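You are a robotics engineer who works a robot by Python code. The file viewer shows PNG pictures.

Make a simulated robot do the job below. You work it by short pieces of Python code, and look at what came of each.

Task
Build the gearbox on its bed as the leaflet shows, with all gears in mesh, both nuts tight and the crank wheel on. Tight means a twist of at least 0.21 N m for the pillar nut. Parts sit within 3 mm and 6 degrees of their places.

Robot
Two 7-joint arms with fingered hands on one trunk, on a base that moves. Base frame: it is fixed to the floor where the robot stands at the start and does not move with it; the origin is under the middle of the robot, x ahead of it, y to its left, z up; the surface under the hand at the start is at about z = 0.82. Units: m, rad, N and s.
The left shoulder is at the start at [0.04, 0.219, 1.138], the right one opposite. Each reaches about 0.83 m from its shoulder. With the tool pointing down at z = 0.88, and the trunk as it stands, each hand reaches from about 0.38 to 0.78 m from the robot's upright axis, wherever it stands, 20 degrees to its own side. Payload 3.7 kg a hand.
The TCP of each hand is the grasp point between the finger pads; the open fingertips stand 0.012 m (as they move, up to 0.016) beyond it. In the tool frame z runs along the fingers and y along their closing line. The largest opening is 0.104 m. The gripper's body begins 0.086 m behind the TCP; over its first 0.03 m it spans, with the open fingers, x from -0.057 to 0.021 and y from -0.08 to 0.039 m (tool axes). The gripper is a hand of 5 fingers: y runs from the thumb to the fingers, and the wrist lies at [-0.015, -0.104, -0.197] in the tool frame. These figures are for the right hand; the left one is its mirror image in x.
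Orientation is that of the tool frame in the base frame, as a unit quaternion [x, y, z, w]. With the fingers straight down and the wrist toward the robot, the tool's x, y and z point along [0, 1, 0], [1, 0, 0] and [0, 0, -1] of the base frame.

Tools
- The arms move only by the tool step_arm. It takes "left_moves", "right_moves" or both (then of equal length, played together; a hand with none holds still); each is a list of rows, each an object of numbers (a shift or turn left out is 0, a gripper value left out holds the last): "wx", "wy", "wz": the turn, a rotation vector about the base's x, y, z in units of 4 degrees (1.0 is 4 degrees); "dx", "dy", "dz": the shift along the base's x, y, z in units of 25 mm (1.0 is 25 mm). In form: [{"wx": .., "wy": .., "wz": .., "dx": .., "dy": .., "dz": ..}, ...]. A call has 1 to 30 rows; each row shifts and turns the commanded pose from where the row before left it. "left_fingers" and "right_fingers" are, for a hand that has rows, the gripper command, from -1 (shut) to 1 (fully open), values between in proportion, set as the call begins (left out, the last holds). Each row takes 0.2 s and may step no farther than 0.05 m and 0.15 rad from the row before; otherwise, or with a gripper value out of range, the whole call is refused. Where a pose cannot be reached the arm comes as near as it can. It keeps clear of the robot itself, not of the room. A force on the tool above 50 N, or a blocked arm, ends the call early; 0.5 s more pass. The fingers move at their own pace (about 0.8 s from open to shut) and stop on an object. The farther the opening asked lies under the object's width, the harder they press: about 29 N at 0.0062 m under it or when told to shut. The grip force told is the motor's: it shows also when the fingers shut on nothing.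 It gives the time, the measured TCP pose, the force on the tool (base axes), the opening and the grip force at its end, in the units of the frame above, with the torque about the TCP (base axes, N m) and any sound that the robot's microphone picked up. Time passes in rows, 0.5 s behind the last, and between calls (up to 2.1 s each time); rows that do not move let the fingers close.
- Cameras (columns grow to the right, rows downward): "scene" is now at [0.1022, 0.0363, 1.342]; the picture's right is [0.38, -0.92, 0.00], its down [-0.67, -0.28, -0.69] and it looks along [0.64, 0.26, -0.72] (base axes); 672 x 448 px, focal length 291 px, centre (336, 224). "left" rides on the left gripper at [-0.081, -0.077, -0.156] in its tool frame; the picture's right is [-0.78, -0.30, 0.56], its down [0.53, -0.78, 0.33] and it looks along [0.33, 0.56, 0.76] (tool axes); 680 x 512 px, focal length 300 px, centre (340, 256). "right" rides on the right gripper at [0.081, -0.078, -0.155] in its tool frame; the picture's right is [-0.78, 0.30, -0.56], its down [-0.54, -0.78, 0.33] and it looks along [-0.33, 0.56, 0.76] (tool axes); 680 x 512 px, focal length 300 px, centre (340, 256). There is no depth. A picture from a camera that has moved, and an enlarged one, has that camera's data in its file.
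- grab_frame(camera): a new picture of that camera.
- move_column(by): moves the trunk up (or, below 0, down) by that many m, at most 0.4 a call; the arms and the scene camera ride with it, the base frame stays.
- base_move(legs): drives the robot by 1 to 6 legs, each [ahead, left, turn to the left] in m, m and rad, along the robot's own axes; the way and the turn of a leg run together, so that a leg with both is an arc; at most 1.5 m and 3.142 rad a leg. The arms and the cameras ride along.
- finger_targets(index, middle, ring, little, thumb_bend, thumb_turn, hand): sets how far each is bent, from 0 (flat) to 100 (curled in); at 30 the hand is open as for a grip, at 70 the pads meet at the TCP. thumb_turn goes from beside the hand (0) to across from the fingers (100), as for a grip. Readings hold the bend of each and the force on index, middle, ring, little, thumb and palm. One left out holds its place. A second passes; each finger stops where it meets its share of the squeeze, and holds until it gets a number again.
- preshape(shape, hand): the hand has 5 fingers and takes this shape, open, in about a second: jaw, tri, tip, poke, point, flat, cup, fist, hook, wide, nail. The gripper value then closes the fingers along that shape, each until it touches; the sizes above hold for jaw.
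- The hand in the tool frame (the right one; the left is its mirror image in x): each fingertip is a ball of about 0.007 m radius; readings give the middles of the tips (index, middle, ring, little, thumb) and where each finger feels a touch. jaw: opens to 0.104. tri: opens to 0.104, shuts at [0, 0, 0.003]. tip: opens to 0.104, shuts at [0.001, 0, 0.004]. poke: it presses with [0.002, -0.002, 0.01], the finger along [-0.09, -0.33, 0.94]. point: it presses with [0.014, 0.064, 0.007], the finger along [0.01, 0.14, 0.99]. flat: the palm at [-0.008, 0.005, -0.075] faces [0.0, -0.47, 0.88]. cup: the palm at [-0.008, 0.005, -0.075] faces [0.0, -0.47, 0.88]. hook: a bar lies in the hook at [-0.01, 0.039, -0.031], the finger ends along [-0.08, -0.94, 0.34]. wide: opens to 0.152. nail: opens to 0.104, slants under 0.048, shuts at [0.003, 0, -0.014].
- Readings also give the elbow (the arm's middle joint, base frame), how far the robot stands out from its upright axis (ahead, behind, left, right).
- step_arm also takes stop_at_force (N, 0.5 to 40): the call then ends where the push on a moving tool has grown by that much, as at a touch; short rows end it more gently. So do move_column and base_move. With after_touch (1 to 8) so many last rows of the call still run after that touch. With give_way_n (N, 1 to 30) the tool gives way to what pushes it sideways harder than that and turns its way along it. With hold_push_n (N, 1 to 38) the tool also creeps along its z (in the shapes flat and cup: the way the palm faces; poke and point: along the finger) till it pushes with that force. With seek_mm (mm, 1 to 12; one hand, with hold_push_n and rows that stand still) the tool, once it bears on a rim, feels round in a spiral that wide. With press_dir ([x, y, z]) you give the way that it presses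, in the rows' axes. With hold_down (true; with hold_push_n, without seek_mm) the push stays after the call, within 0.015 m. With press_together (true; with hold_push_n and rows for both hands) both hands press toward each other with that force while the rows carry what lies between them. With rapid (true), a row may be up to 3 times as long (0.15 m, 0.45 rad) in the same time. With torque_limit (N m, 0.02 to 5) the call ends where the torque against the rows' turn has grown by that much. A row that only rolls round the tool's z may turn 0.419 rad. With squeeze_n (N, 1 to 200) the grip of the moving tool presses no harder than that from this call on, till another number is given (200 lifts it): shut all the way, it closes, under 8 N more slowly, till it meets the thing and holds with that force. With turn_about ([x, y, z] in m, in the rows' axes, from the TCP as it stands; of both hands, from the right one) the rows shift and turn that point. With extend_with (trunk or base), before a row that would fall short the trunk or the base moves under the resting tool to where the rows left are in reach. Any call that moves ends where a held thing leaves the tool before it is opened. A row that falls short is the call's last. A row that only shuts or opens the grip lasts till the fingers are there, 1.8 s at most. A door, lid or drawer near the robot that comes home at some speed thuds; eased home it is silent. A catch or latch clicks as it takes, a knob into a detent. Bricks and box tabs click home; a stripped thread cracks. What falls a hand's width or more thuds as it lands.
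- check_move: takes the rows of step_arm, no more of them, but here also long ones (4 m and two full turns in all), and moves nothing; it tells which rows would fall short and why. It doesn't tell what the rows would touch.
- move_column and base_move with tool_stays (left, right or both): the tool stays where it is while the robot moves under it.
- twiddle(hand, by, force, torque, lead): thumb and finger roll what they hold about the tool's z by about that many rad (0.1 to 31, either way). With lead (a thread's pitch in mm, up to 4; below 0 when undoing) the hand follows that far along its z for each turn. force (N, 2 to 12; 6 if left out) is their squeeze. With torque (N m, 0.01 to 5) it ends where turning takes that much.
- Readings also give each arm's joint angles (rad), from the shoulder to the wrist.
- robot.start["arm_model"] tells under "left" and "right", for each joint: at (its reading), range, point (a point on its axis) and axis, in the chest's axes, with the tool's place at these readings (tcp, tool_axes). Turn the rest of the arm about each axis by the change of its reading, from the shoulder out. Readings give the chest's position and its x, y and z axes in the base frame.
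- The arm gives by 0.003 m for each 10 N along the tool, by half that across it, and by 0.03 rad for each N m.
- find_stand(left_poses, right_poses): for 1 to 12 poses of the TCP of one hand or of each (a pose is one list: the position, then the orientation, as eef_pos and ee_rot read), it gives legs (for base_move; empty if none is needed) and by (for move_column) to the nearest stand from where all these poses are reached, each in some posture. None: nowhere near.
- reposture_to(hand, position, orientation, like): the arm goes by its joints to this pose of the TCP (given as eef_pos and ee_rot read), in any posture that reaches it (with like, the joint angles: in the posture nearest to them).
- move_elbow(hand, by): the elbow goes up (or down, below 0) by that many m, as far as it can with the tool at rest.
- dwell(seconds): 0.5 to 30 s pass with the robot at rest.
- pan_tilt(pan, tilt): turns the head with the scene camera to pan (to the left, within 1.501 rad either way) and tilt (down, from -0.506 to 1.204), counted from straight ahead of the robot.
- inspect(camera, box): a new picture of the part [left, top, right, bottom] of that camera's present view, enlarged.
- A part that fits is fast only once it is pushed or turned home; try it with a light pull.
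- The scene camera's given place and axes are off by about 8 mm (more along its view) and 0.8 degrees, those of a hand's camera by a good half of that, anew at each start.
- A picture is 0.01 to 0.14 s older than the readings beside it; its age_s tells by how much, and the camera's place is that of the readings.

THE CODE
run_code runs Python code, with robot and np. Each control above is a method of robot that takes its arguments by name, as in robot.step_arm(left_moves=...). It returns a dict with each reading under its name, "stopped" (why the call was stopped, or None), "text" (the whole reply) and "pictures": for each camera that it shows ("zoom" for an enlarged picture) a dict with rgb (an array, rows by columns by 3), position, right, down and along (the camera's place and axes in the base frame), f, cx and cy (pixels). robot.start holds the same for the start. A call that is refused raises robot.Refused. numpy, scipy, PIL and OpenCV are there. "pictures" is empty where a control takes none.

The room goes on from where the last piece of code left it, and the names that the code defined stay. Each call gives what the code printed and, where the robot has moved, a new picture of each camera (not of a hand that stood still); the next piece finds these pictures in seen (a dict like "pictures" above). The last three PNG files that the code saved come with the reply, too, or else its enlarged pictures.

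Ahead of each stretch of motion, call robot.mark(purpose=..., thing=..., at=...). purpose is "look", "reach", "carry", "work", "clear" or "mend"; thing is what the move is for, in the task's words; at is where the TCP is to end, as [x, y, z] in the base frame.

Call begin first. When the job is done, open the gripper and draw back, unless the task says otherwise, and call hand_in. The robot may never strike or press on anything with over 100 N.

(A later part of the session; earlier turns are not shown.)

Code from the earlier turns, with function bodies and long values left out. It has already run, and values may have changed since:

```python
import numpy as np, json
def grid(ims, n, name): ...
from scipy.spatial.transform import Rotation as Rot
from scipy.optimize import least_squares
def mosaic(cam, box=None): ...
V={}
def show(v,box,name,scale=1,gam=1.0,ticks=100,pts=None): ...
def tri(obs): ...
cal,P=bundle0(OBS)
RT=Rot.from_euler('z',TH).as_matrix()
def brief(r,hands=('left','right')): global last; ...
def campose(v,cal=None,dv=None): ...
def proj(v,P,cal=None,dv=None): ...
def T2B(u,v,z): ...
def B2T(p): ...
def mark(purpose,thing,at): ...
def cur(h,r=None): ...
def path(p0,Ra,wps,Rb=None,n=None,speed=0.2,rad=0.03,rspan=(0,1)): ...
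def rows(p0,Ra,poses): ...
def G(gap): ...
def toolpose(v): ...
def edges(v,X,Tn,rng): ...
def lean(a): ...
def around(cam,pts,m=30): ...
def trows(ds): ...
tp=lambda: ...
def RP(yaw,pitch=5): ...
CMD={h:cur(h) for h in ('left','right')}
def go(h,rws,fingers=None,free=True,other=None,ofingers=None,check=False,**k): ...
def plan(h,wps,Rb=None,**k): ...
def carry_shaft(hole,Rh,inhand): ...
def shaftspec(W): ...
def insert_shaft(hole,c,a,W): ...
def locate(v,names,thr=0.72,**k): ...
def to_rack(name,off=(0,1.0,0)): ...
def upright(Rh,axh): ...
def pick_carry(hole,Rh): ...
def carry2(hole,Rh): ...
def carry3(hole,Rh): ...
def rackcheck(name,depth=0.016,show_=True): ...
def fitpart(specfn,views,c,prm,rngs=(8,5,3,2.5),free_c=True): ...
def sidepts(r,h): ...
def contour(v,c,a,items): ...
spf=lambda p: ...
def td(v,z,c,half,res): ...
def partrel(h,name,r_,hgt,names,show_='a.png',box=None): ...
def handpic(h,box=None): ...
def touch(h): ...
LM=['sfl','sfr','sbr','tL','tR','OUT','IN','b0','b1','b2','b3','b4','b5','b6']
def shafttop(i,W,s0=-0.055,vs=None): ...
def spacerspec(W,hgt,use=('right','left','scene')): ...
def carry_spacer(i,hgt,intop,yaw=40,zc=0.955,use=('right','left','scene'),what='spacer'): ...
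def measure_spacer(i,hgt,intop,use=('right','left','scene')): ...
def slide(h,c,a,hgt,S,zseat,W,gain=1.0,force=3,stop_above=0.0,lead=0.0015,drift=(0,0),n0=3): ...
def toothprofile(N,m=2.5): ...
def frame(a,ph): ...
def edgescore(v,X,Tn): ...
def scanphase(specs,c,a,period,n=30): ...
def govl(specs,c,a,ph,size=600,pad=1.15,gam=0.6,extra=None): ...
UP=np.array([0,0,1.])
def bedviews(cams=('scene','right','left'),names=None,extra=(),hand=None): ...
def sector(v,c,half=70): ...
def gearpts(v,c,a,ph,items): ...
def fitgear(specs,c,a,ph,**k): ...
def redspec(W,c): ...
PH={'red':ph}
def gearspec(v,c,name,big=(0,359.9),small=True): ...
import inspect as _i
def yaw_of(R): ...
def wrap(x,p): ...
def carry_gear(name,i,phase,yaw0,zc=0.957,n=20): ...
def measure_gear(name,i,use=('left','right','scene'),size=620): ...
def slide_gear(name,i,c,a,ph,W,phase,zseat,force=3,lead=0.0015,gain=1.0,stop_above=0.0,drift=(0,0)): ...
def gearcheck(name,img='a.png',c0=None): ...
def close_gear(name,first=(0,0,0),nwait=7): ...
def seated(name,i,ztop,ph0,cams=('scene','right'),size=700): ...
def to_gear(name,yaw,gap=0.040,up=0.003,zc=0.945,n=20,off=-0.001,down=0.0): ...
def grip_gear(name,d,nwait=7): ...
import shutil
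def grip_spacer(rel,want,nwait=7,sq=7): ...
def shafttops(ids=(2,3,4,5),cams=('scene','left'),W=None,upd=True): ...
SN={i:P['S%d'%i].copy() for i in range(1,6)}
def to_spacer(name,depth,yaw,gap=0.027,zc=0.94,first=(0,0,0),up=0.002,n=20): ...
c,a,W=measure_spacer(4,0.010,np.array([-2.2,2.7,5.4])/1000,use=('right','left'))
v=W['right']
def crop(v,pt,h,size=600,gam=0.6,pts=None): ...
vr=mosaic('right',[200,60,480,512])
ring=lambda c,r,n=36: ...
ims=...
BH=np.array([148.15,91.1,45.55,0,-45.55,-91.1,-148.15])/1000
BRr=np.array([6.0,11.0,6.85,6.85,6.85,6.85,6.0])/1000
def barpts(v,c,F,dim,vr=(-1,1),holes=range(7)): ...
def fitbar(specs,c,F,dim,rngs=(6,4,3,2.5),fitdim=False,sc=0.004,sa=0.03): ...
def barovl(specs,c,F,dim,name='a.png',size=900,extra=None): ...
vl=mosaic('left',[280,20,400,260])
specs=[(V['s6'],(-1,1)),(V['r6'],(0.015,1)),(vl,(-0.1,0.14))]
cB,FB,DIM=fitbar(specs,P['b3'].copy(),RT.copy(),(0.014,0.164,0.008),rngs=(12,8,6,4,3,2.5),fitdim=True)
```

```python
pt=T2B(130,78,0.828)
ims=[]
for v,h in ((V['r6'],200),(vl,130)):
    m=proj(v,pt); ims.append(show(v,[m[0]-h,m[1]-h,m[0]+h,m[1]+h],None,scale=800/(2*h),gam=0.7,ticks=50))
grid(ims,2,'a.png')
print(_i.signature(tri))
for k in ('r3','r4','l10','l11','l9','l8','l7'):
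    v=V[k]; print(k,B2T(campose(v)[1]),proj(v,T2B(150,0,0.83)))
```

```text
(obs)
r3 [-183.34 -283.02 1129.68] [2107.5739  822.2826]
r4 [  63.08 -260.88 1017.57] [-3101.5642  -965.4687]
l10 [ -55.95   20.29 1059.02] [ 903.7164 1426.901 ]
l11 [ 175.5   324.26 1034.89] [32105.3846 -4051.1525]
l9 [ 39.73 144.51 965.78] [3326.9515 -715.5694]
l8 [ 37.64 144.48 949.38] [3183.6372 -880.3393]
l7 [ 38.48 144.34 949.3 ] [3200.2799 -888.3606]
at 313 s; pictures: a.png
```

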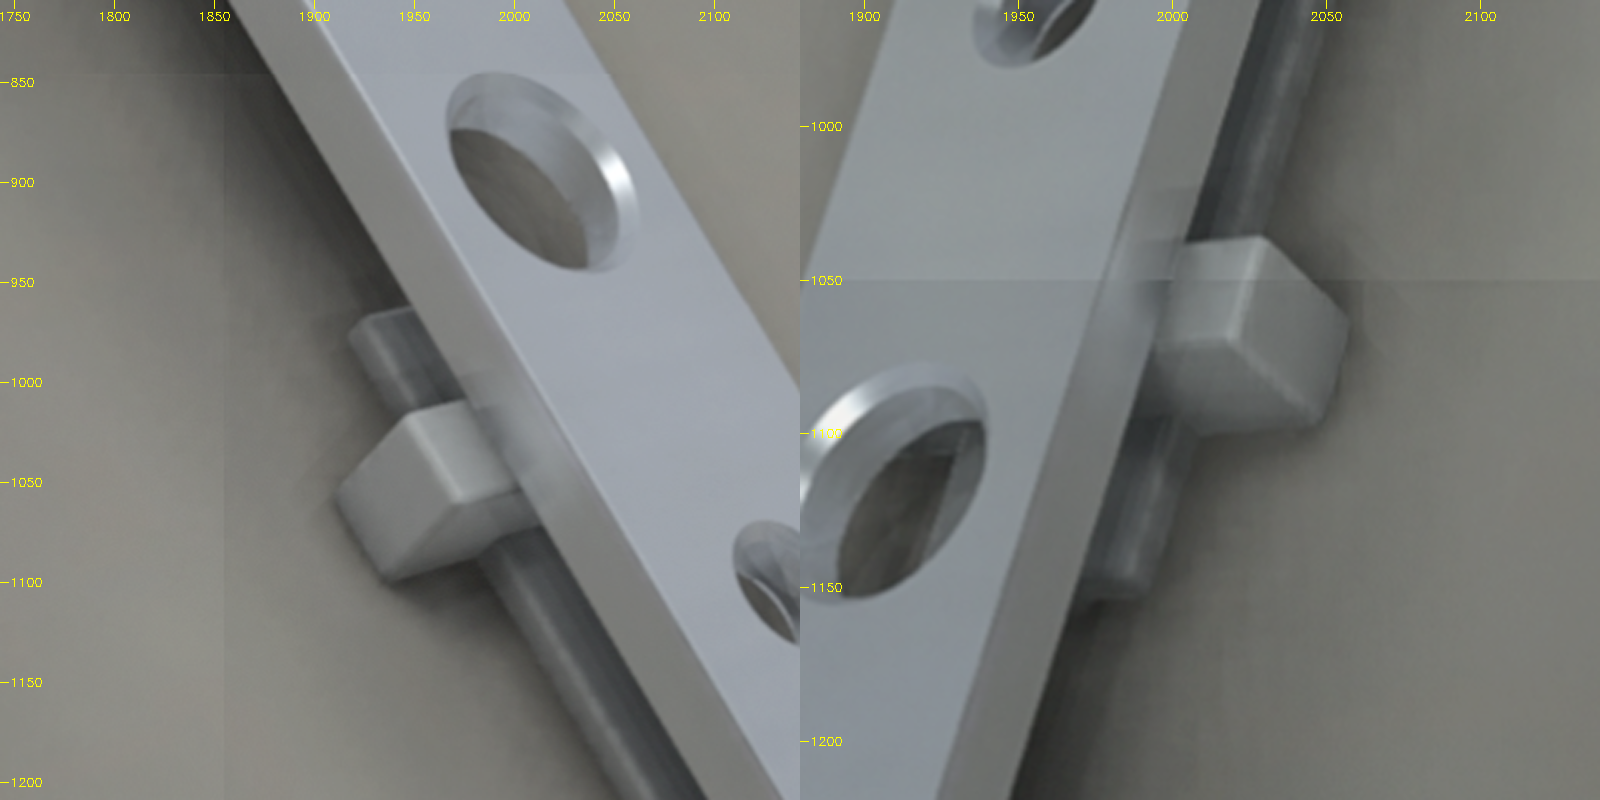

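```python
for n,(p,q) in dict(plate_top=((1927,968),(1987,1148)),plate_bot=((1917,979),(1991,1153)),blkL=((1949,1017),(2019,1070)),blkR=((1972,1058),(2029,1036)),blkbot=((1911,1059),(2047,1096))).items():
    o=tri([(V['r6'],p),(vl,q)]); o=o[0] if isinstance(o,tuple) else o; print(n,B2T(o))
ims=[]
for k in ('l10','r3'):
    v=V[k]; m=proj(v,T2B(160,0,0.83)); h=450 if k=='l10' else 330; ims.append(show(v,[m[0]-h,m[1]-h,m[0]+h,m[1]+h],None,scale=800/(2*h),gam=0.7,ticks=100,pts=[tuple(q) for q in proj(v,np.array([T2B(uu,vv,0.82) for uu in (190,200,210) for vv in (0,-20,-40)]))]))
grid(ims,2,'a.png')
```

```text
plate_top [138.86  89.77 821.26]
plate_bot [139.2   89.72 818.12]
blkL [126.03  74.61 831.44]
blkR [125.26  65.69 832.11]
blkbot [126.13  74.35 818.33]
at 313 s; pictures: a.png
```

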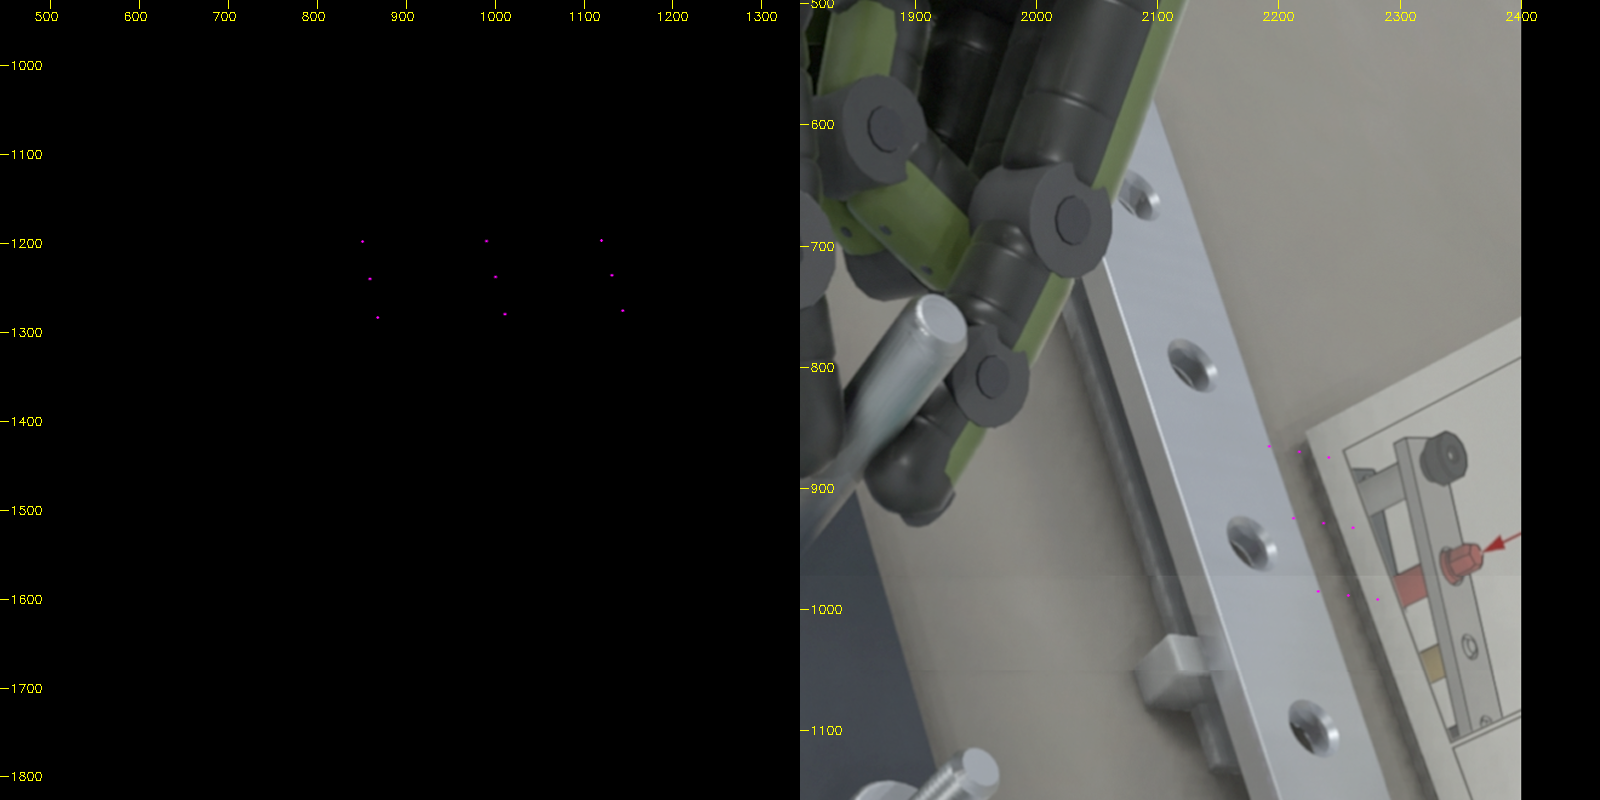

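```python
# lean of the leaflet, for clearance
s=seen['scene']; s['cam']='scene'
Rc,tc=campose(s); d=Rc@np.array([(356-336)/291,(59-224)/291,1]); b=T2B(206,5,0.82)
ts=np.linspace(0.5,1.0,500); q=tc+ts[:,None]*d; dist=np.linalg.norm(q-b,axis=1); k=np.where(np.abs(dist-0.297)<0.002)[0]; print([B2T(q[i]) for i in k[[0,-1]]] if len(k) else dist.min())
BB=np.array([0,0.0003,0.0015])
t,R=CMD['right']; Rg=RP(0,1.2); gB=T2B(150.1,-1.6,0.8403)-Rg@BB; tg=gB+[0,0,0.005]
mark('reach','top bar',gB)
t0=t-[0,0,0.001]; p1=[(t0,R),(t0,R)]
p2=path(t0,R,[np.r_[t[:2],0.93],np.r_[(tg-RT[:,0]*0.008)[:2],0.925],tg+[0,0,0.03],tg],Rg,n=16,rad=0.025,rspan=(0.15,0.8))
rr=rows(t,R,p1+p2); print(robot.check_move(right_moves=rr)['text'][:200])
```

```text
[array([ 284.77,   11.92, 1108.33]), array([ 341.72,    8.49, 1086.3 ])]
every row is in reach
right fingertips at the last pose, as now bent (base frame): [[0.613, 0.286, 0.842], [0.62, 0.27, 0.842], [0.607, 0.25, 0.911], [0.608, 0.238, 0.916], [0.593, 0.271, 0.843]]
at 313 s; pictures: scene
```

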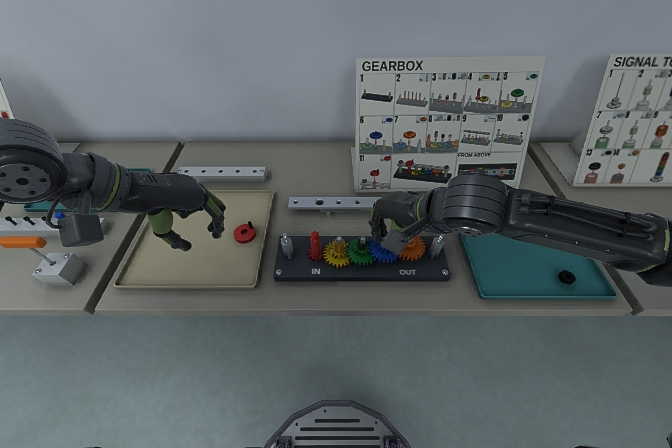

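```python
r=go('right',rr,fingers=G(0.046)); touch('right')
LMB=['sfl','sfr','sbr','tL','tR','OUT','IN']
def barviews(c,cams=('scene','right','left'),names=LMB):
    out={}
    for cam in cams:
        pts=[P[k] for k in ('sfl','sfr','sbr','tL','tR')]+[c+RT@np.array([a_,b_,0]) for a_ in (-.02,.02) for b_ in (-.17,.17)]
        v=mosaic('scene',[262,185,470,290]) if cam=='scene' else around(cam,pts,m=10)
        locate(v,names); out[cam]=v
    return out
W=barviews(cB,names=LM)
specs=[(W['scene'],(0.0,1)),(W['right'],(0.03,1)),(W['left'],(0.03,1))]
c,F,_=fitbar(specs,cB,FB,DIM); t,R=toolpose(W['right'])
print(B2T(c),np.degrees(Rot.from_matrix(RT.T@F).as_rotvec()),'rel',R.T@(c-t)*1000,'tcp',B2T(t),B2T(cur('right')[0]),yaw_of(R))
barovl(specs,c,F,DIM,size=640)
```

```text
t 317.3 stopped: None
  right [0.6053 0.2771 0.8449] [0.6   0.8   0.006 0.007] F [0.0, -0.3, -0.3] T [-0.03, 0.0, 0.0] gap 0.0471 gf 0.1 ff [0.0, 0.0, 0.1, 0.0, 0.0, 0.0]
   ["right joints allow a turn about the tool's z of: [1.571, -1.92]"]
   meas-cmd [ 1.5  2.2 -1.9] [-4.  3.  3.]
   tips [  8.3  29.7   3.6  -9.3  30.    4.3  -1.5 -31.5   2.8] bend [52.0, 52.0, 95.0, 96.0, 52.0, 100.0]
scene dv [ 0.2  0.   0.3  0.   0.1 -0. ] {'sfl': 0.0, 'sfr': 0.1, 'tL': 0.3, 'tR': 0.3, 'OUT': 0.1, 'IN': 0.1, 'b0': 0.1, 'b1': 0.1, 'b2': 0.1, 'b4': 0.2, 'b5': 0.1, 'b6': 0.5}
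right dv [ 0.4  0.1  0.8 -0.8  0.8  1.6] {'b0': 1.3, 'b1': 2.8, 'b2': 0.8, 'b3': 0.4}
left dv [-0.3 -0.5  0.4 -1.  -2.   0.2] {'sfl': 0.3, 'tL': 0.1, 'OUT': 0.1, 'IN': 0.2, 'b0': 0.2, 'b1': 0.2, 'b2': 0.8, 'b3': 0.4, 'b6': 0.3}
fit median |res| 0.40 inliers 0.83
[149.26   0.19 841.15] [-0.3493  0.0518 -0.3654] rel [-1.4112  0.2422  6.9498] tcp [148.9    1.61 848.09] [151.23   0.58 844.9 ] 0.07562283174439642
at 317 s; pictures: scene, right, a.png
```

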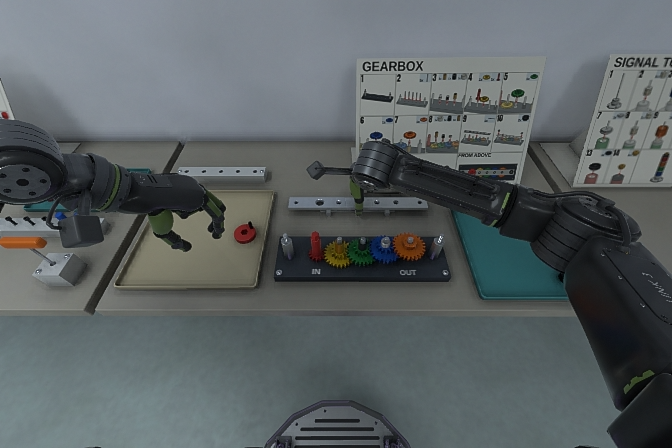

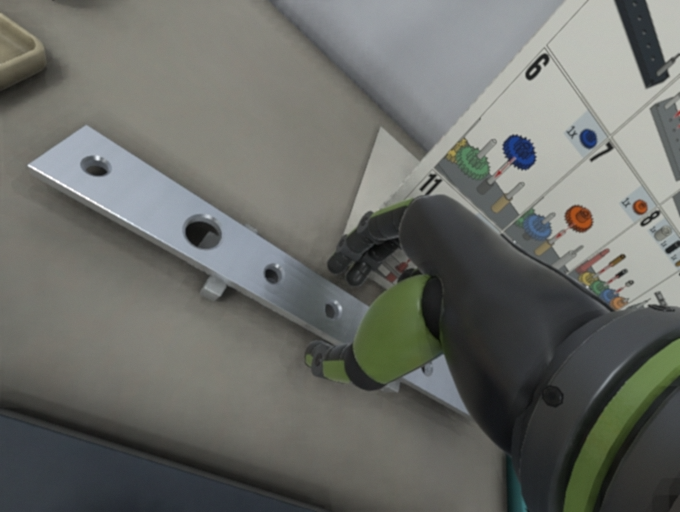

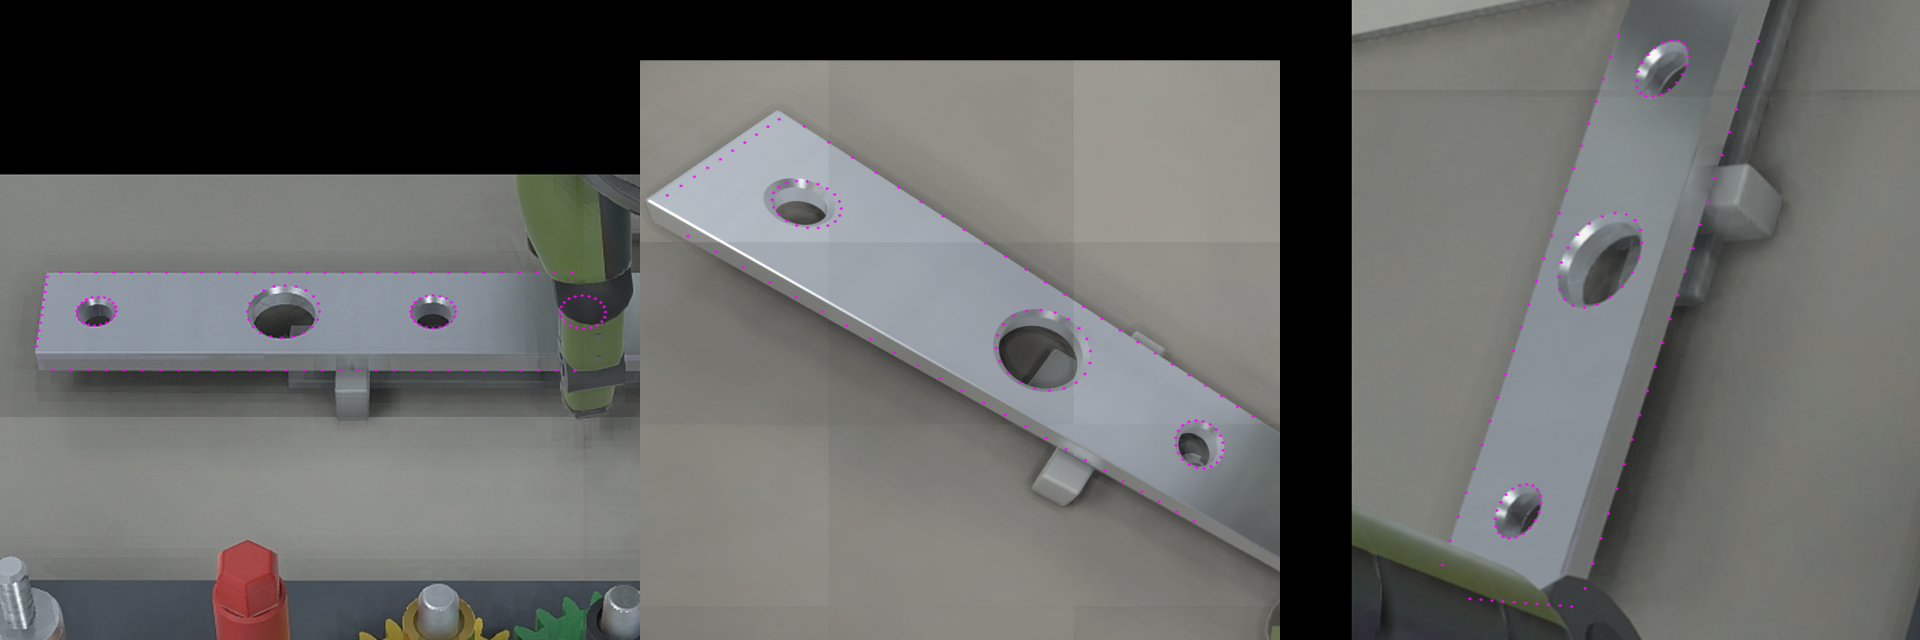

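```python
def bar_in_hand(c0=None,F0=None,rngs=(14,10,6,4,3),img='a.png'):
    v=mosaic('right',[0,90,400,380]); v['dv']=np.zeros(6); t,R=toolpose(v)
    sp=[(v,(-0.012,1))]
    c0=cB if c0 is None else t+R@c0; F0=FB if F0 is None else R@F0
    c,F,dim=fitbar(sp,c0,F0,DIM,rngs=rngs,sa=0.01)
    print('bar',B2T(c),np.degrees(Rot.from_matrix(RT.T@F).as_rotvec()),'rel',R.T@(c-t)*1000,'tcp',B2T(t),'yaw',yaw_of(R))
    barovl(sp,c,F,dim,name=img,size=1200,extra=[t+R@np.array(last['right_fingertips'][k]) for k in (0,1,4)]); return R.T@(c-t),R.T@F
ci,Fi=bar_in_hand()
```

```text
fit median |res| 0.27 inliers 0.86
bar [148.77  -0.81 841.37] [-0.0094 -0.4934 -0.0505] rel [-1.2864 -0.6773  5.1527] tcp [149.36   0.5  846.53] yaw 0.028988719618437898
at 317 s; pictures: a.png
```

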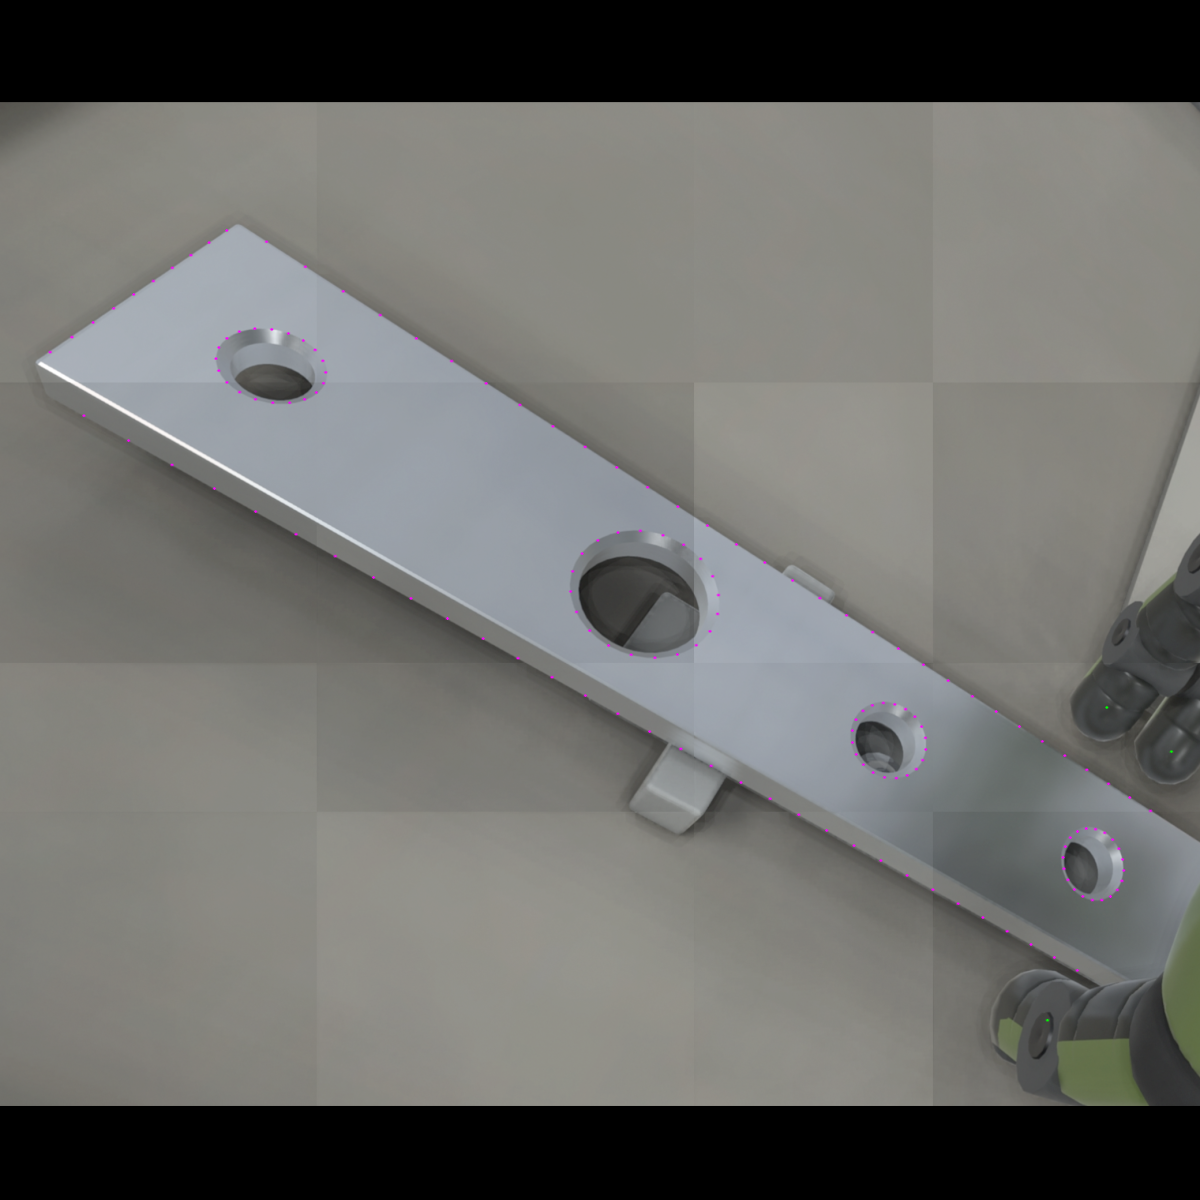

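```python
r=go('right',trows([(-0.9,-0.8,-2.1),(-0.6,-0.5,-1.4)]),free=False,stop_at_force=3)
r=go('right',[{}]*7,fingers=-1,squeeze_n=7,free=False); touch('right')
ci,Fi=bar_in_hand(np.array([0,0.0009,0.0017]),Fi)
```

```text
t 318.2 stopped: None
  right [0.6035 0.2743 0.8417] [0.6   0.8   0.006 0.007] F [0.5, -0.1, -0.1] T [0.0, 0.03, -0.01] gap 0.0471 gf 0.1 ff [0.0, 0.0, 0.0, 0.0, 0.1, 0.0]
   ["right joints allow a turn about the tool's z of: [1.571, -1.92]"]
   meas-cmd [-0.1  0.4 -0.8] [-2.  2.  2.]
t 320.5 stopped: None
  right [0.6034 0.2746 0.8417] [0.6   0.8   0.006 0.007] F [-0.9, 0.2, -0.1] T [0.03, 0.0, 0.01] gap 0.0307 gf 6.9 ff [2.2, 3.9, 0.0, 0.0, 6.7, 0.0]
   ['left_mean force: [0.1, -0.24, -0.21]', 'right_mean force: [-0.21, -0.12, 0.06]', 'right_touch: [[0.0076, 0.0165, 0.003], [-0.0085, 0.0167, 0.0039], -, -, [0.0001, -0.017, 0.0036]]', "right joints allow a turn about the tool's z of: [1.571, -1.92]"]
   meas-cmd [-0.1  0.7 -0.8] [-2.  2.  2.]
   tips [  8.1  21.9   4.1  -8.5  21.2   4.4   0.  -23.5   3.8] bend [58.0, 59.0, 100.0, 100.0, 59.0, 100.0]
fit median |res| 0.26 inliers 0.87
bar [149.19  -0.58 840.29] [-0.0053 -0.5426 -0.2005] rel [0.3149 0.6312 1.9261] tcp [148.53  -0.89 842.2 ] yaw 0.05365154140715165
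at 321 s; pictures: scene, right, a.png
```

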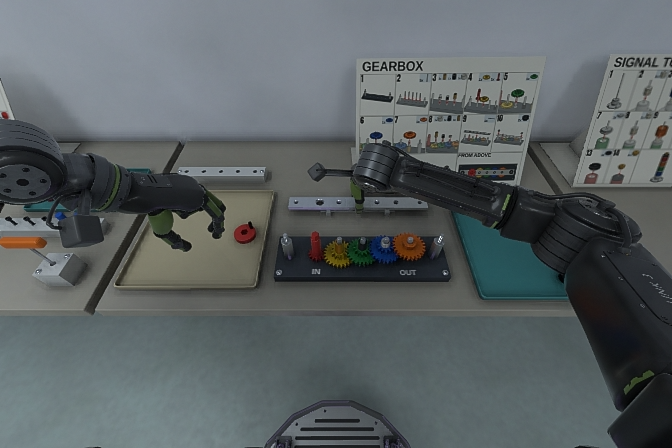

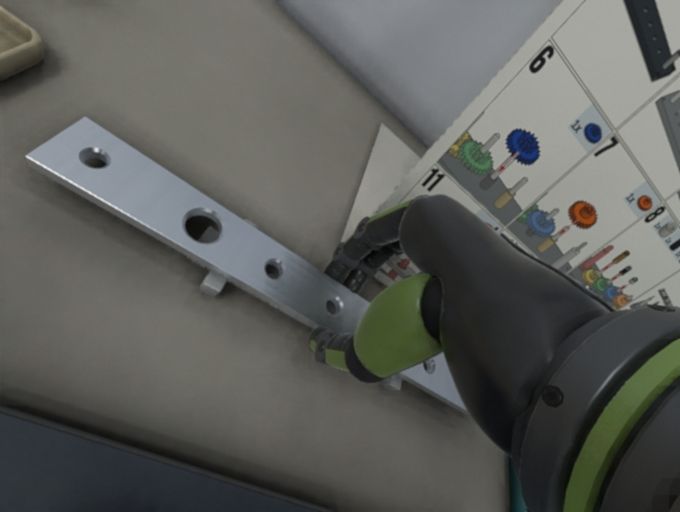

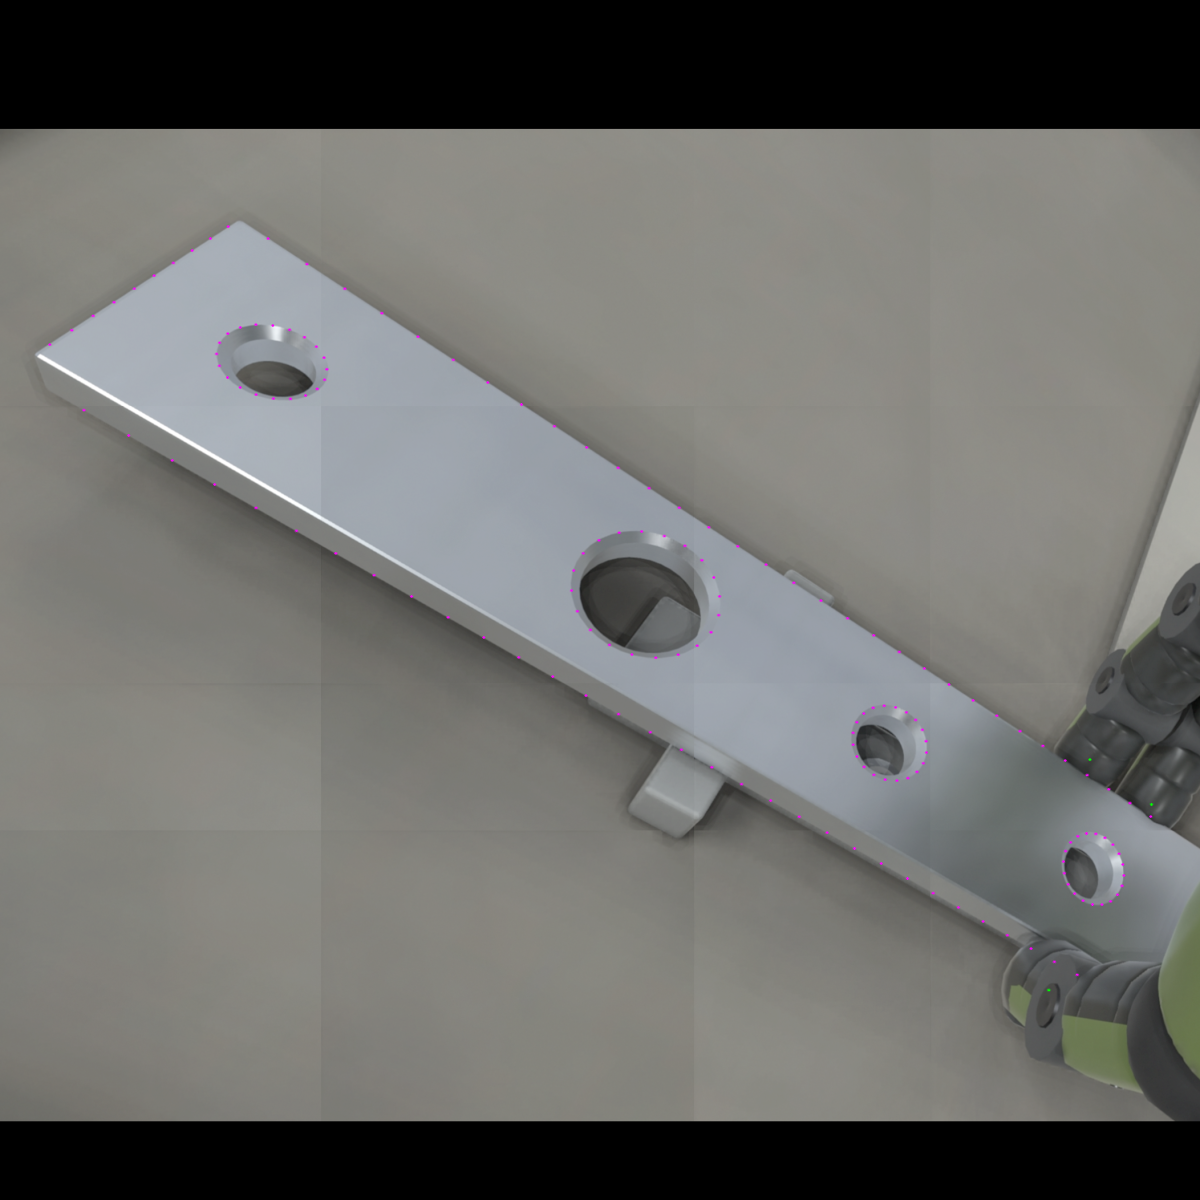

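```python
W=shafttops(upd=False); shutil.copy('a.png','b.png')
it=[('hex',0.0058,0,0),('sidef',.009,-0.040,-0.014),('ring',.0088,-0.0122,'near')]
sp=[(W[k],it) for k in ('scene','left')]
cr,ar,pr=fitgear(sp,np.r_[SN[1][:2],0.9121],UP,PH['red'],rngs=(6,4,3,2.5),sa=0.03); print('red top',B2T(cr),lean(ar),np.degrees(pr))
mark('carry','top bar onto the shafts and pillars',T2B(-0.6,-0.3,0.8985))
r=go('right',trows([(0,0,0),(0,0,0),(0,0,2),(0,0,4),(0,0,6),(0,0,5)]),fingers=-1,squeeze_n=12,free=False); touch('right')
ci,Fi=bar_in_hand(ci,Fi,rngs=(20,14,10,6,4,3))
```

```text
scene dv [-0.   0.1  0.6  0.1  0.1 -0.1] {'sfl': 0.4, 'sfr': 0.1, 'tL': 0.2, 'tR': 0.3, 'OUT': 0.2, 'IN': 0.3, 'b0': 0.8, 'b1': 0.6, 'b2': 0.4, 'b4': 0.2, 'b5': 0.0, 'b6': 0.3}
left dv [-0.6  0.5  0.3 -0.7 -1.9  0.3] {'sfl': 0.4, 'tL': 0.5, 'OUT': 0.2, 'IN': 0.2}
2 [ -0.14  45.18 897.9 ] was [  0.04  45.5  897.93]
3 [ -0.05  -0.3  898.05] was [  0.16   0.04 897.92]
4 [ -0.05 -45.06 897.87] was [ -0.9 -44.5 898. ]
5 [ -0.2  -91.06 897.88] was [  0.07 -91.25 898.07]
fit median |res| 0.41 inliers 0.80
red top [ -0.47  91.46 912.26] [-0.64  0.44] 0.6300822710421178
t 322.2 stopped: None
  right [0.6062 0.2744 0.8597] [0.6   0.8   0.006 0.007] F [0.6, -0.1, -2.4] T [0.0, 0.03, -0.04] gap 0.0299 gf 12.1 ff [5.2, 5.9, 0.0, 0.1, 11.1, 0.0]
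   ['right_touch: [[0.0083, 0.0169, 0.0027], [-0.0078, 0.0167, 0.0037], -, -, [0.0004, -0.0169, 0.003]]', "right joints allow a turn about the tool's z of: [1.745, -1.92]"]
   meas-cmd [ 2.5 -0.2  0.2] [-2.  2.  2.]
   tips [  8.1  21.9   4.1  -9.1  21.8   3.9   0.2 -21.9   3.1] bend [59.0, 59.0, 100.0, 100.0, 59.0, 100.0]
fit median |res| 0.26 inliers 0.90
bar [152.37  -0.22 858.46] [ 0.607  -0.7598 -0.3436] rel [0.1739 0.745  2.1763] tcp [151.58  -0.39 860.62] yaw 0.054009590267511516
at 322 s; pictures: scene, right, b.png, a.png
```

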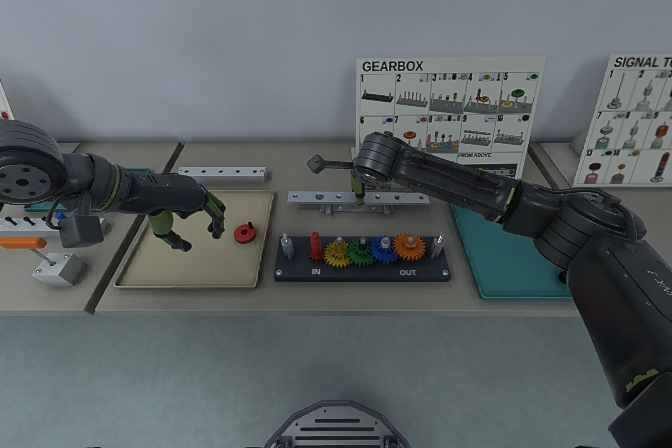

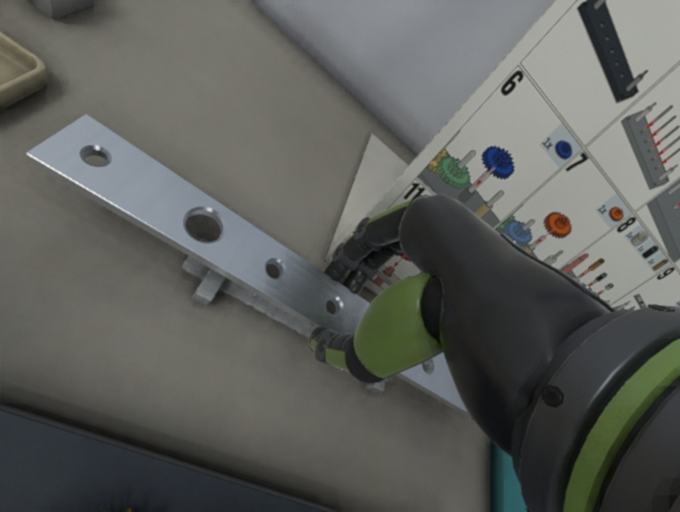

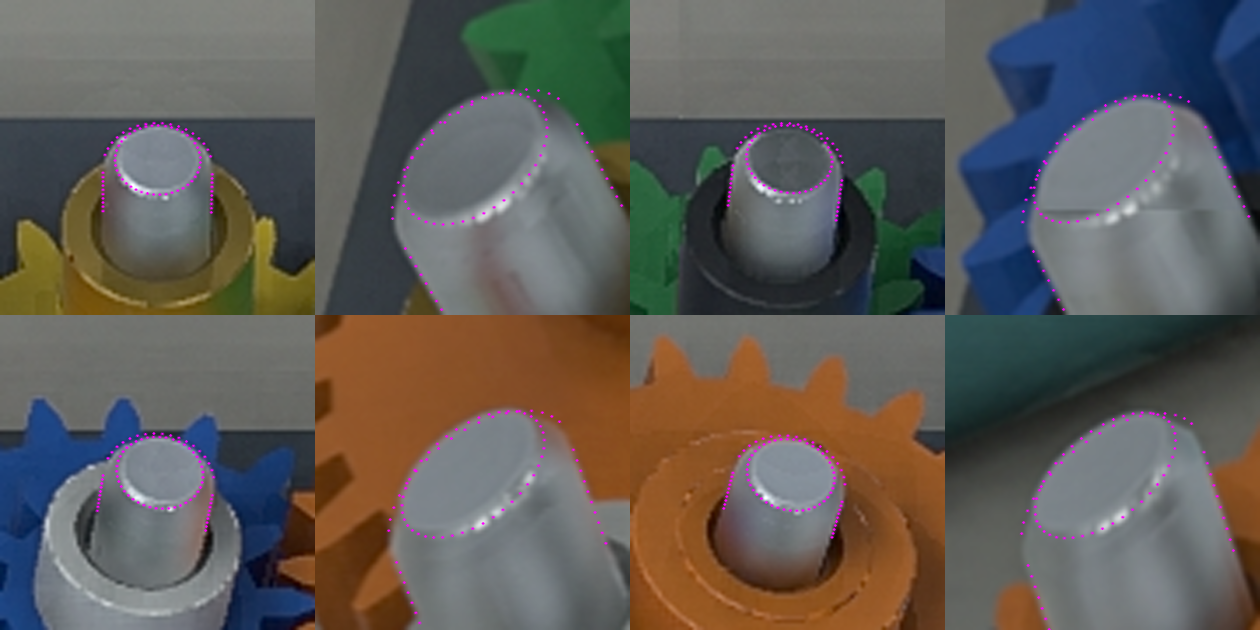

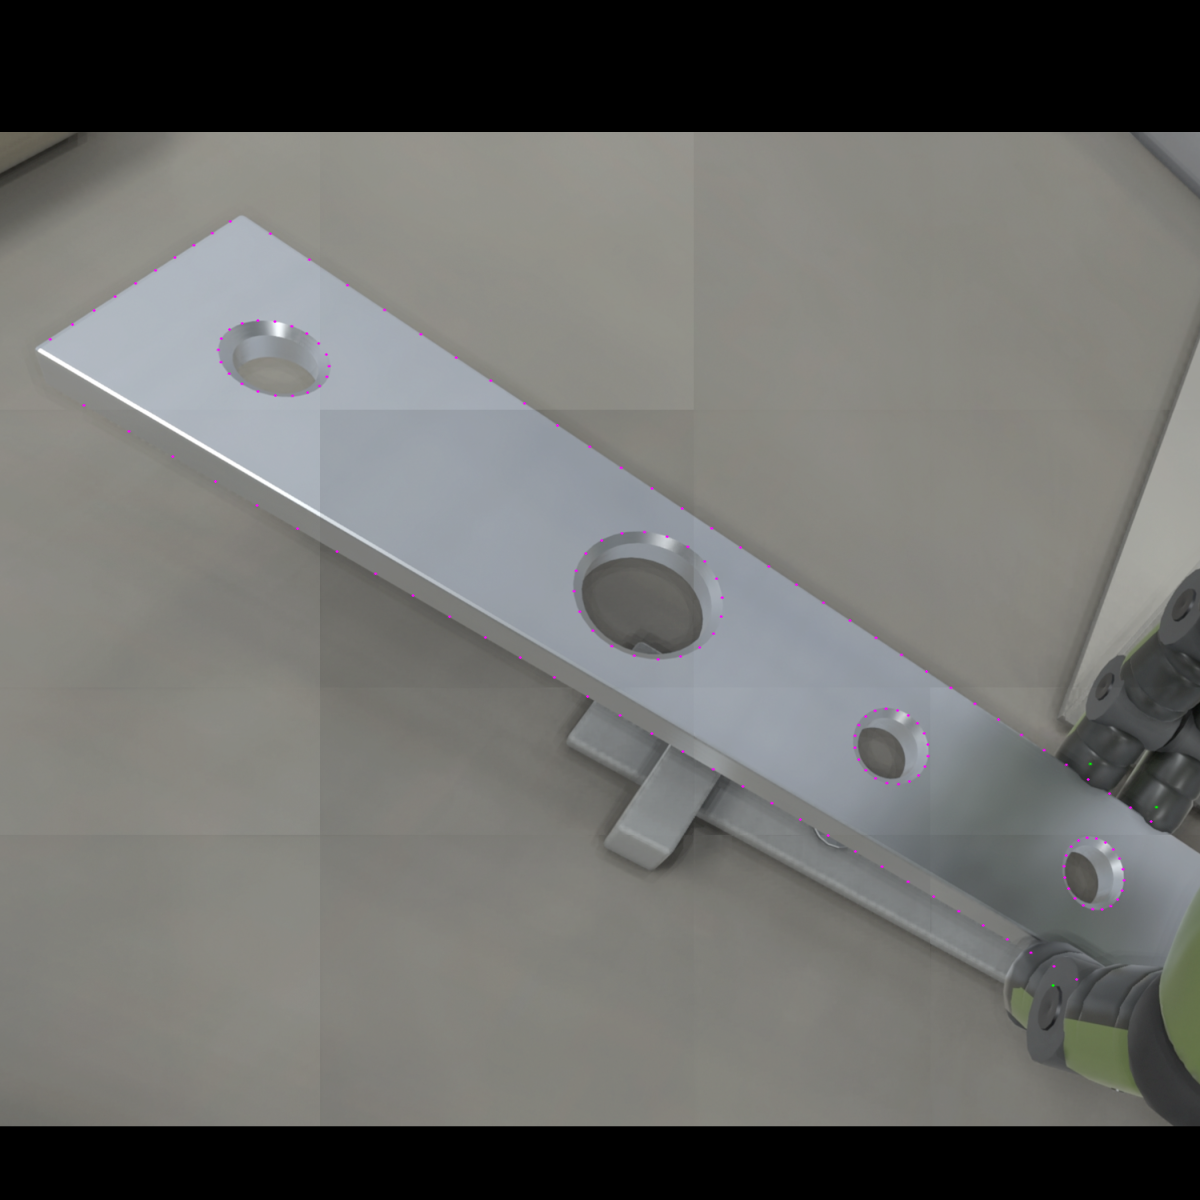

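```python
t,R=CMD['right']; dR=Rot.from_rotvec(RT@np.radians([-0.6,0.2,0.3])).as_matrix(); Rh=dR@R
hov=T2B(0,0,0.9255)-Rh@ci
r=go('right',plan('right',[np.r_[t[:2],0.942],np.r_[hov[:2],0.942],hov],Rh,n=15,rad=0.035),check=True); touch('right')
def measure_bar(cams=('scene','right','left'),ranges=dict(scene=(0.02,1),right=(-0.012,1),left=(0.02,1)),size=640):
    global ci,Fi
    ci,Fi=bar_in_hand(ci,Fi,rngs=(20,14,10,6,4,3),img='b.png')
    t,R=CMD['right']; W=barviews(t,names=['sfl','sfr','sbr','OUT','IN'])
    t,R=toolpose(W['right']); specs=[(W[k],ranges[k]) for k in cams]
    c,F,_=fitbar(specs,t+R@ci,R@Fi,DIM,rngs=(10,7,5,3,2.5))
    print('bar',B2T(c),np.degrees(Rot.from_matrix(RT.T@F).as_rotvec()),'tcp',B2T(t),'ends',B2T(c+F@[0,BH[0],-0.008]),B2T(c+F@[0,BH[6],-0.008]))
    barovl(specs,c,F,DIM,size=size); return c,F,W
c,F,W=measure_bar(cams=('scene','left'))
```

```text
t 325.3 stopped: None
  right [0.4583 0.234  0.927 ] [0.6   0.8   0.004 0.01 ] F [0.3, 0.0, -2.2] T [-0.01, 0.02, -0.02] gap 0.0299 gf 11.9 ff [5.4, 5.8, 0.0, 0.0, 11.1, 0.0]
   ['right_touch: [[0.0084, 0.0167, 0.0031], [-0.0074, 0.0171, 0.0037], -, -, [0.0004, -0.0174, 0.0027]]', "right joints allow a turn about the tool's z of: [1.571, -4.189]"]
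   meas-cmd [-1.2  0.1 -0.7] [ 1. -2. -4.]
   tips [  8.1  21.9   4.1  -7.3  22.3   3.9   0.2 -21.9   3.1] bend [59.0, 59.0, 100.0, 100.0, 59.0, 100.0]
fit median |res| 0.27 inliers 0.85
bar [ -0.88   2.52 925.14] [ 0.6914 -0.7501 -0.327 ] rel [0.1944 0.6733 2.2883] tcp [ -1.6    2.35 927.41] yaw 0.173434679385602
scene dv [ 0.1  0.   0.2 -0.   0.1  0. ] {'sfl': 0.1, 'sfr': 0.1, 'OUT': 0.1, 'IN': 0.1}
right dv [ 0.5  0.  -0.7  0.4 -0.5  0.3] {'sfl': 0.5, 'OUT': 0.3, 'IN': 0.9}
left dv [-1.1  0.3  0.2 -0.6 -1.9  0. ] {'sfl': 0.2, 'OUT': 0.1, 'IN': 0.1}
fit median |res| 0.12 inliers 0.99
bar [ -0.5    2.03 925.07] [ 0.7973 -0.5225 -0.3388] tcp [ -1.42   1.76 927.65] ends [  0.44 150.28 919.13] [  -1.29 -145.99  915.  ]
at 325 s; pictures: scene, right, b.png, a.png
```

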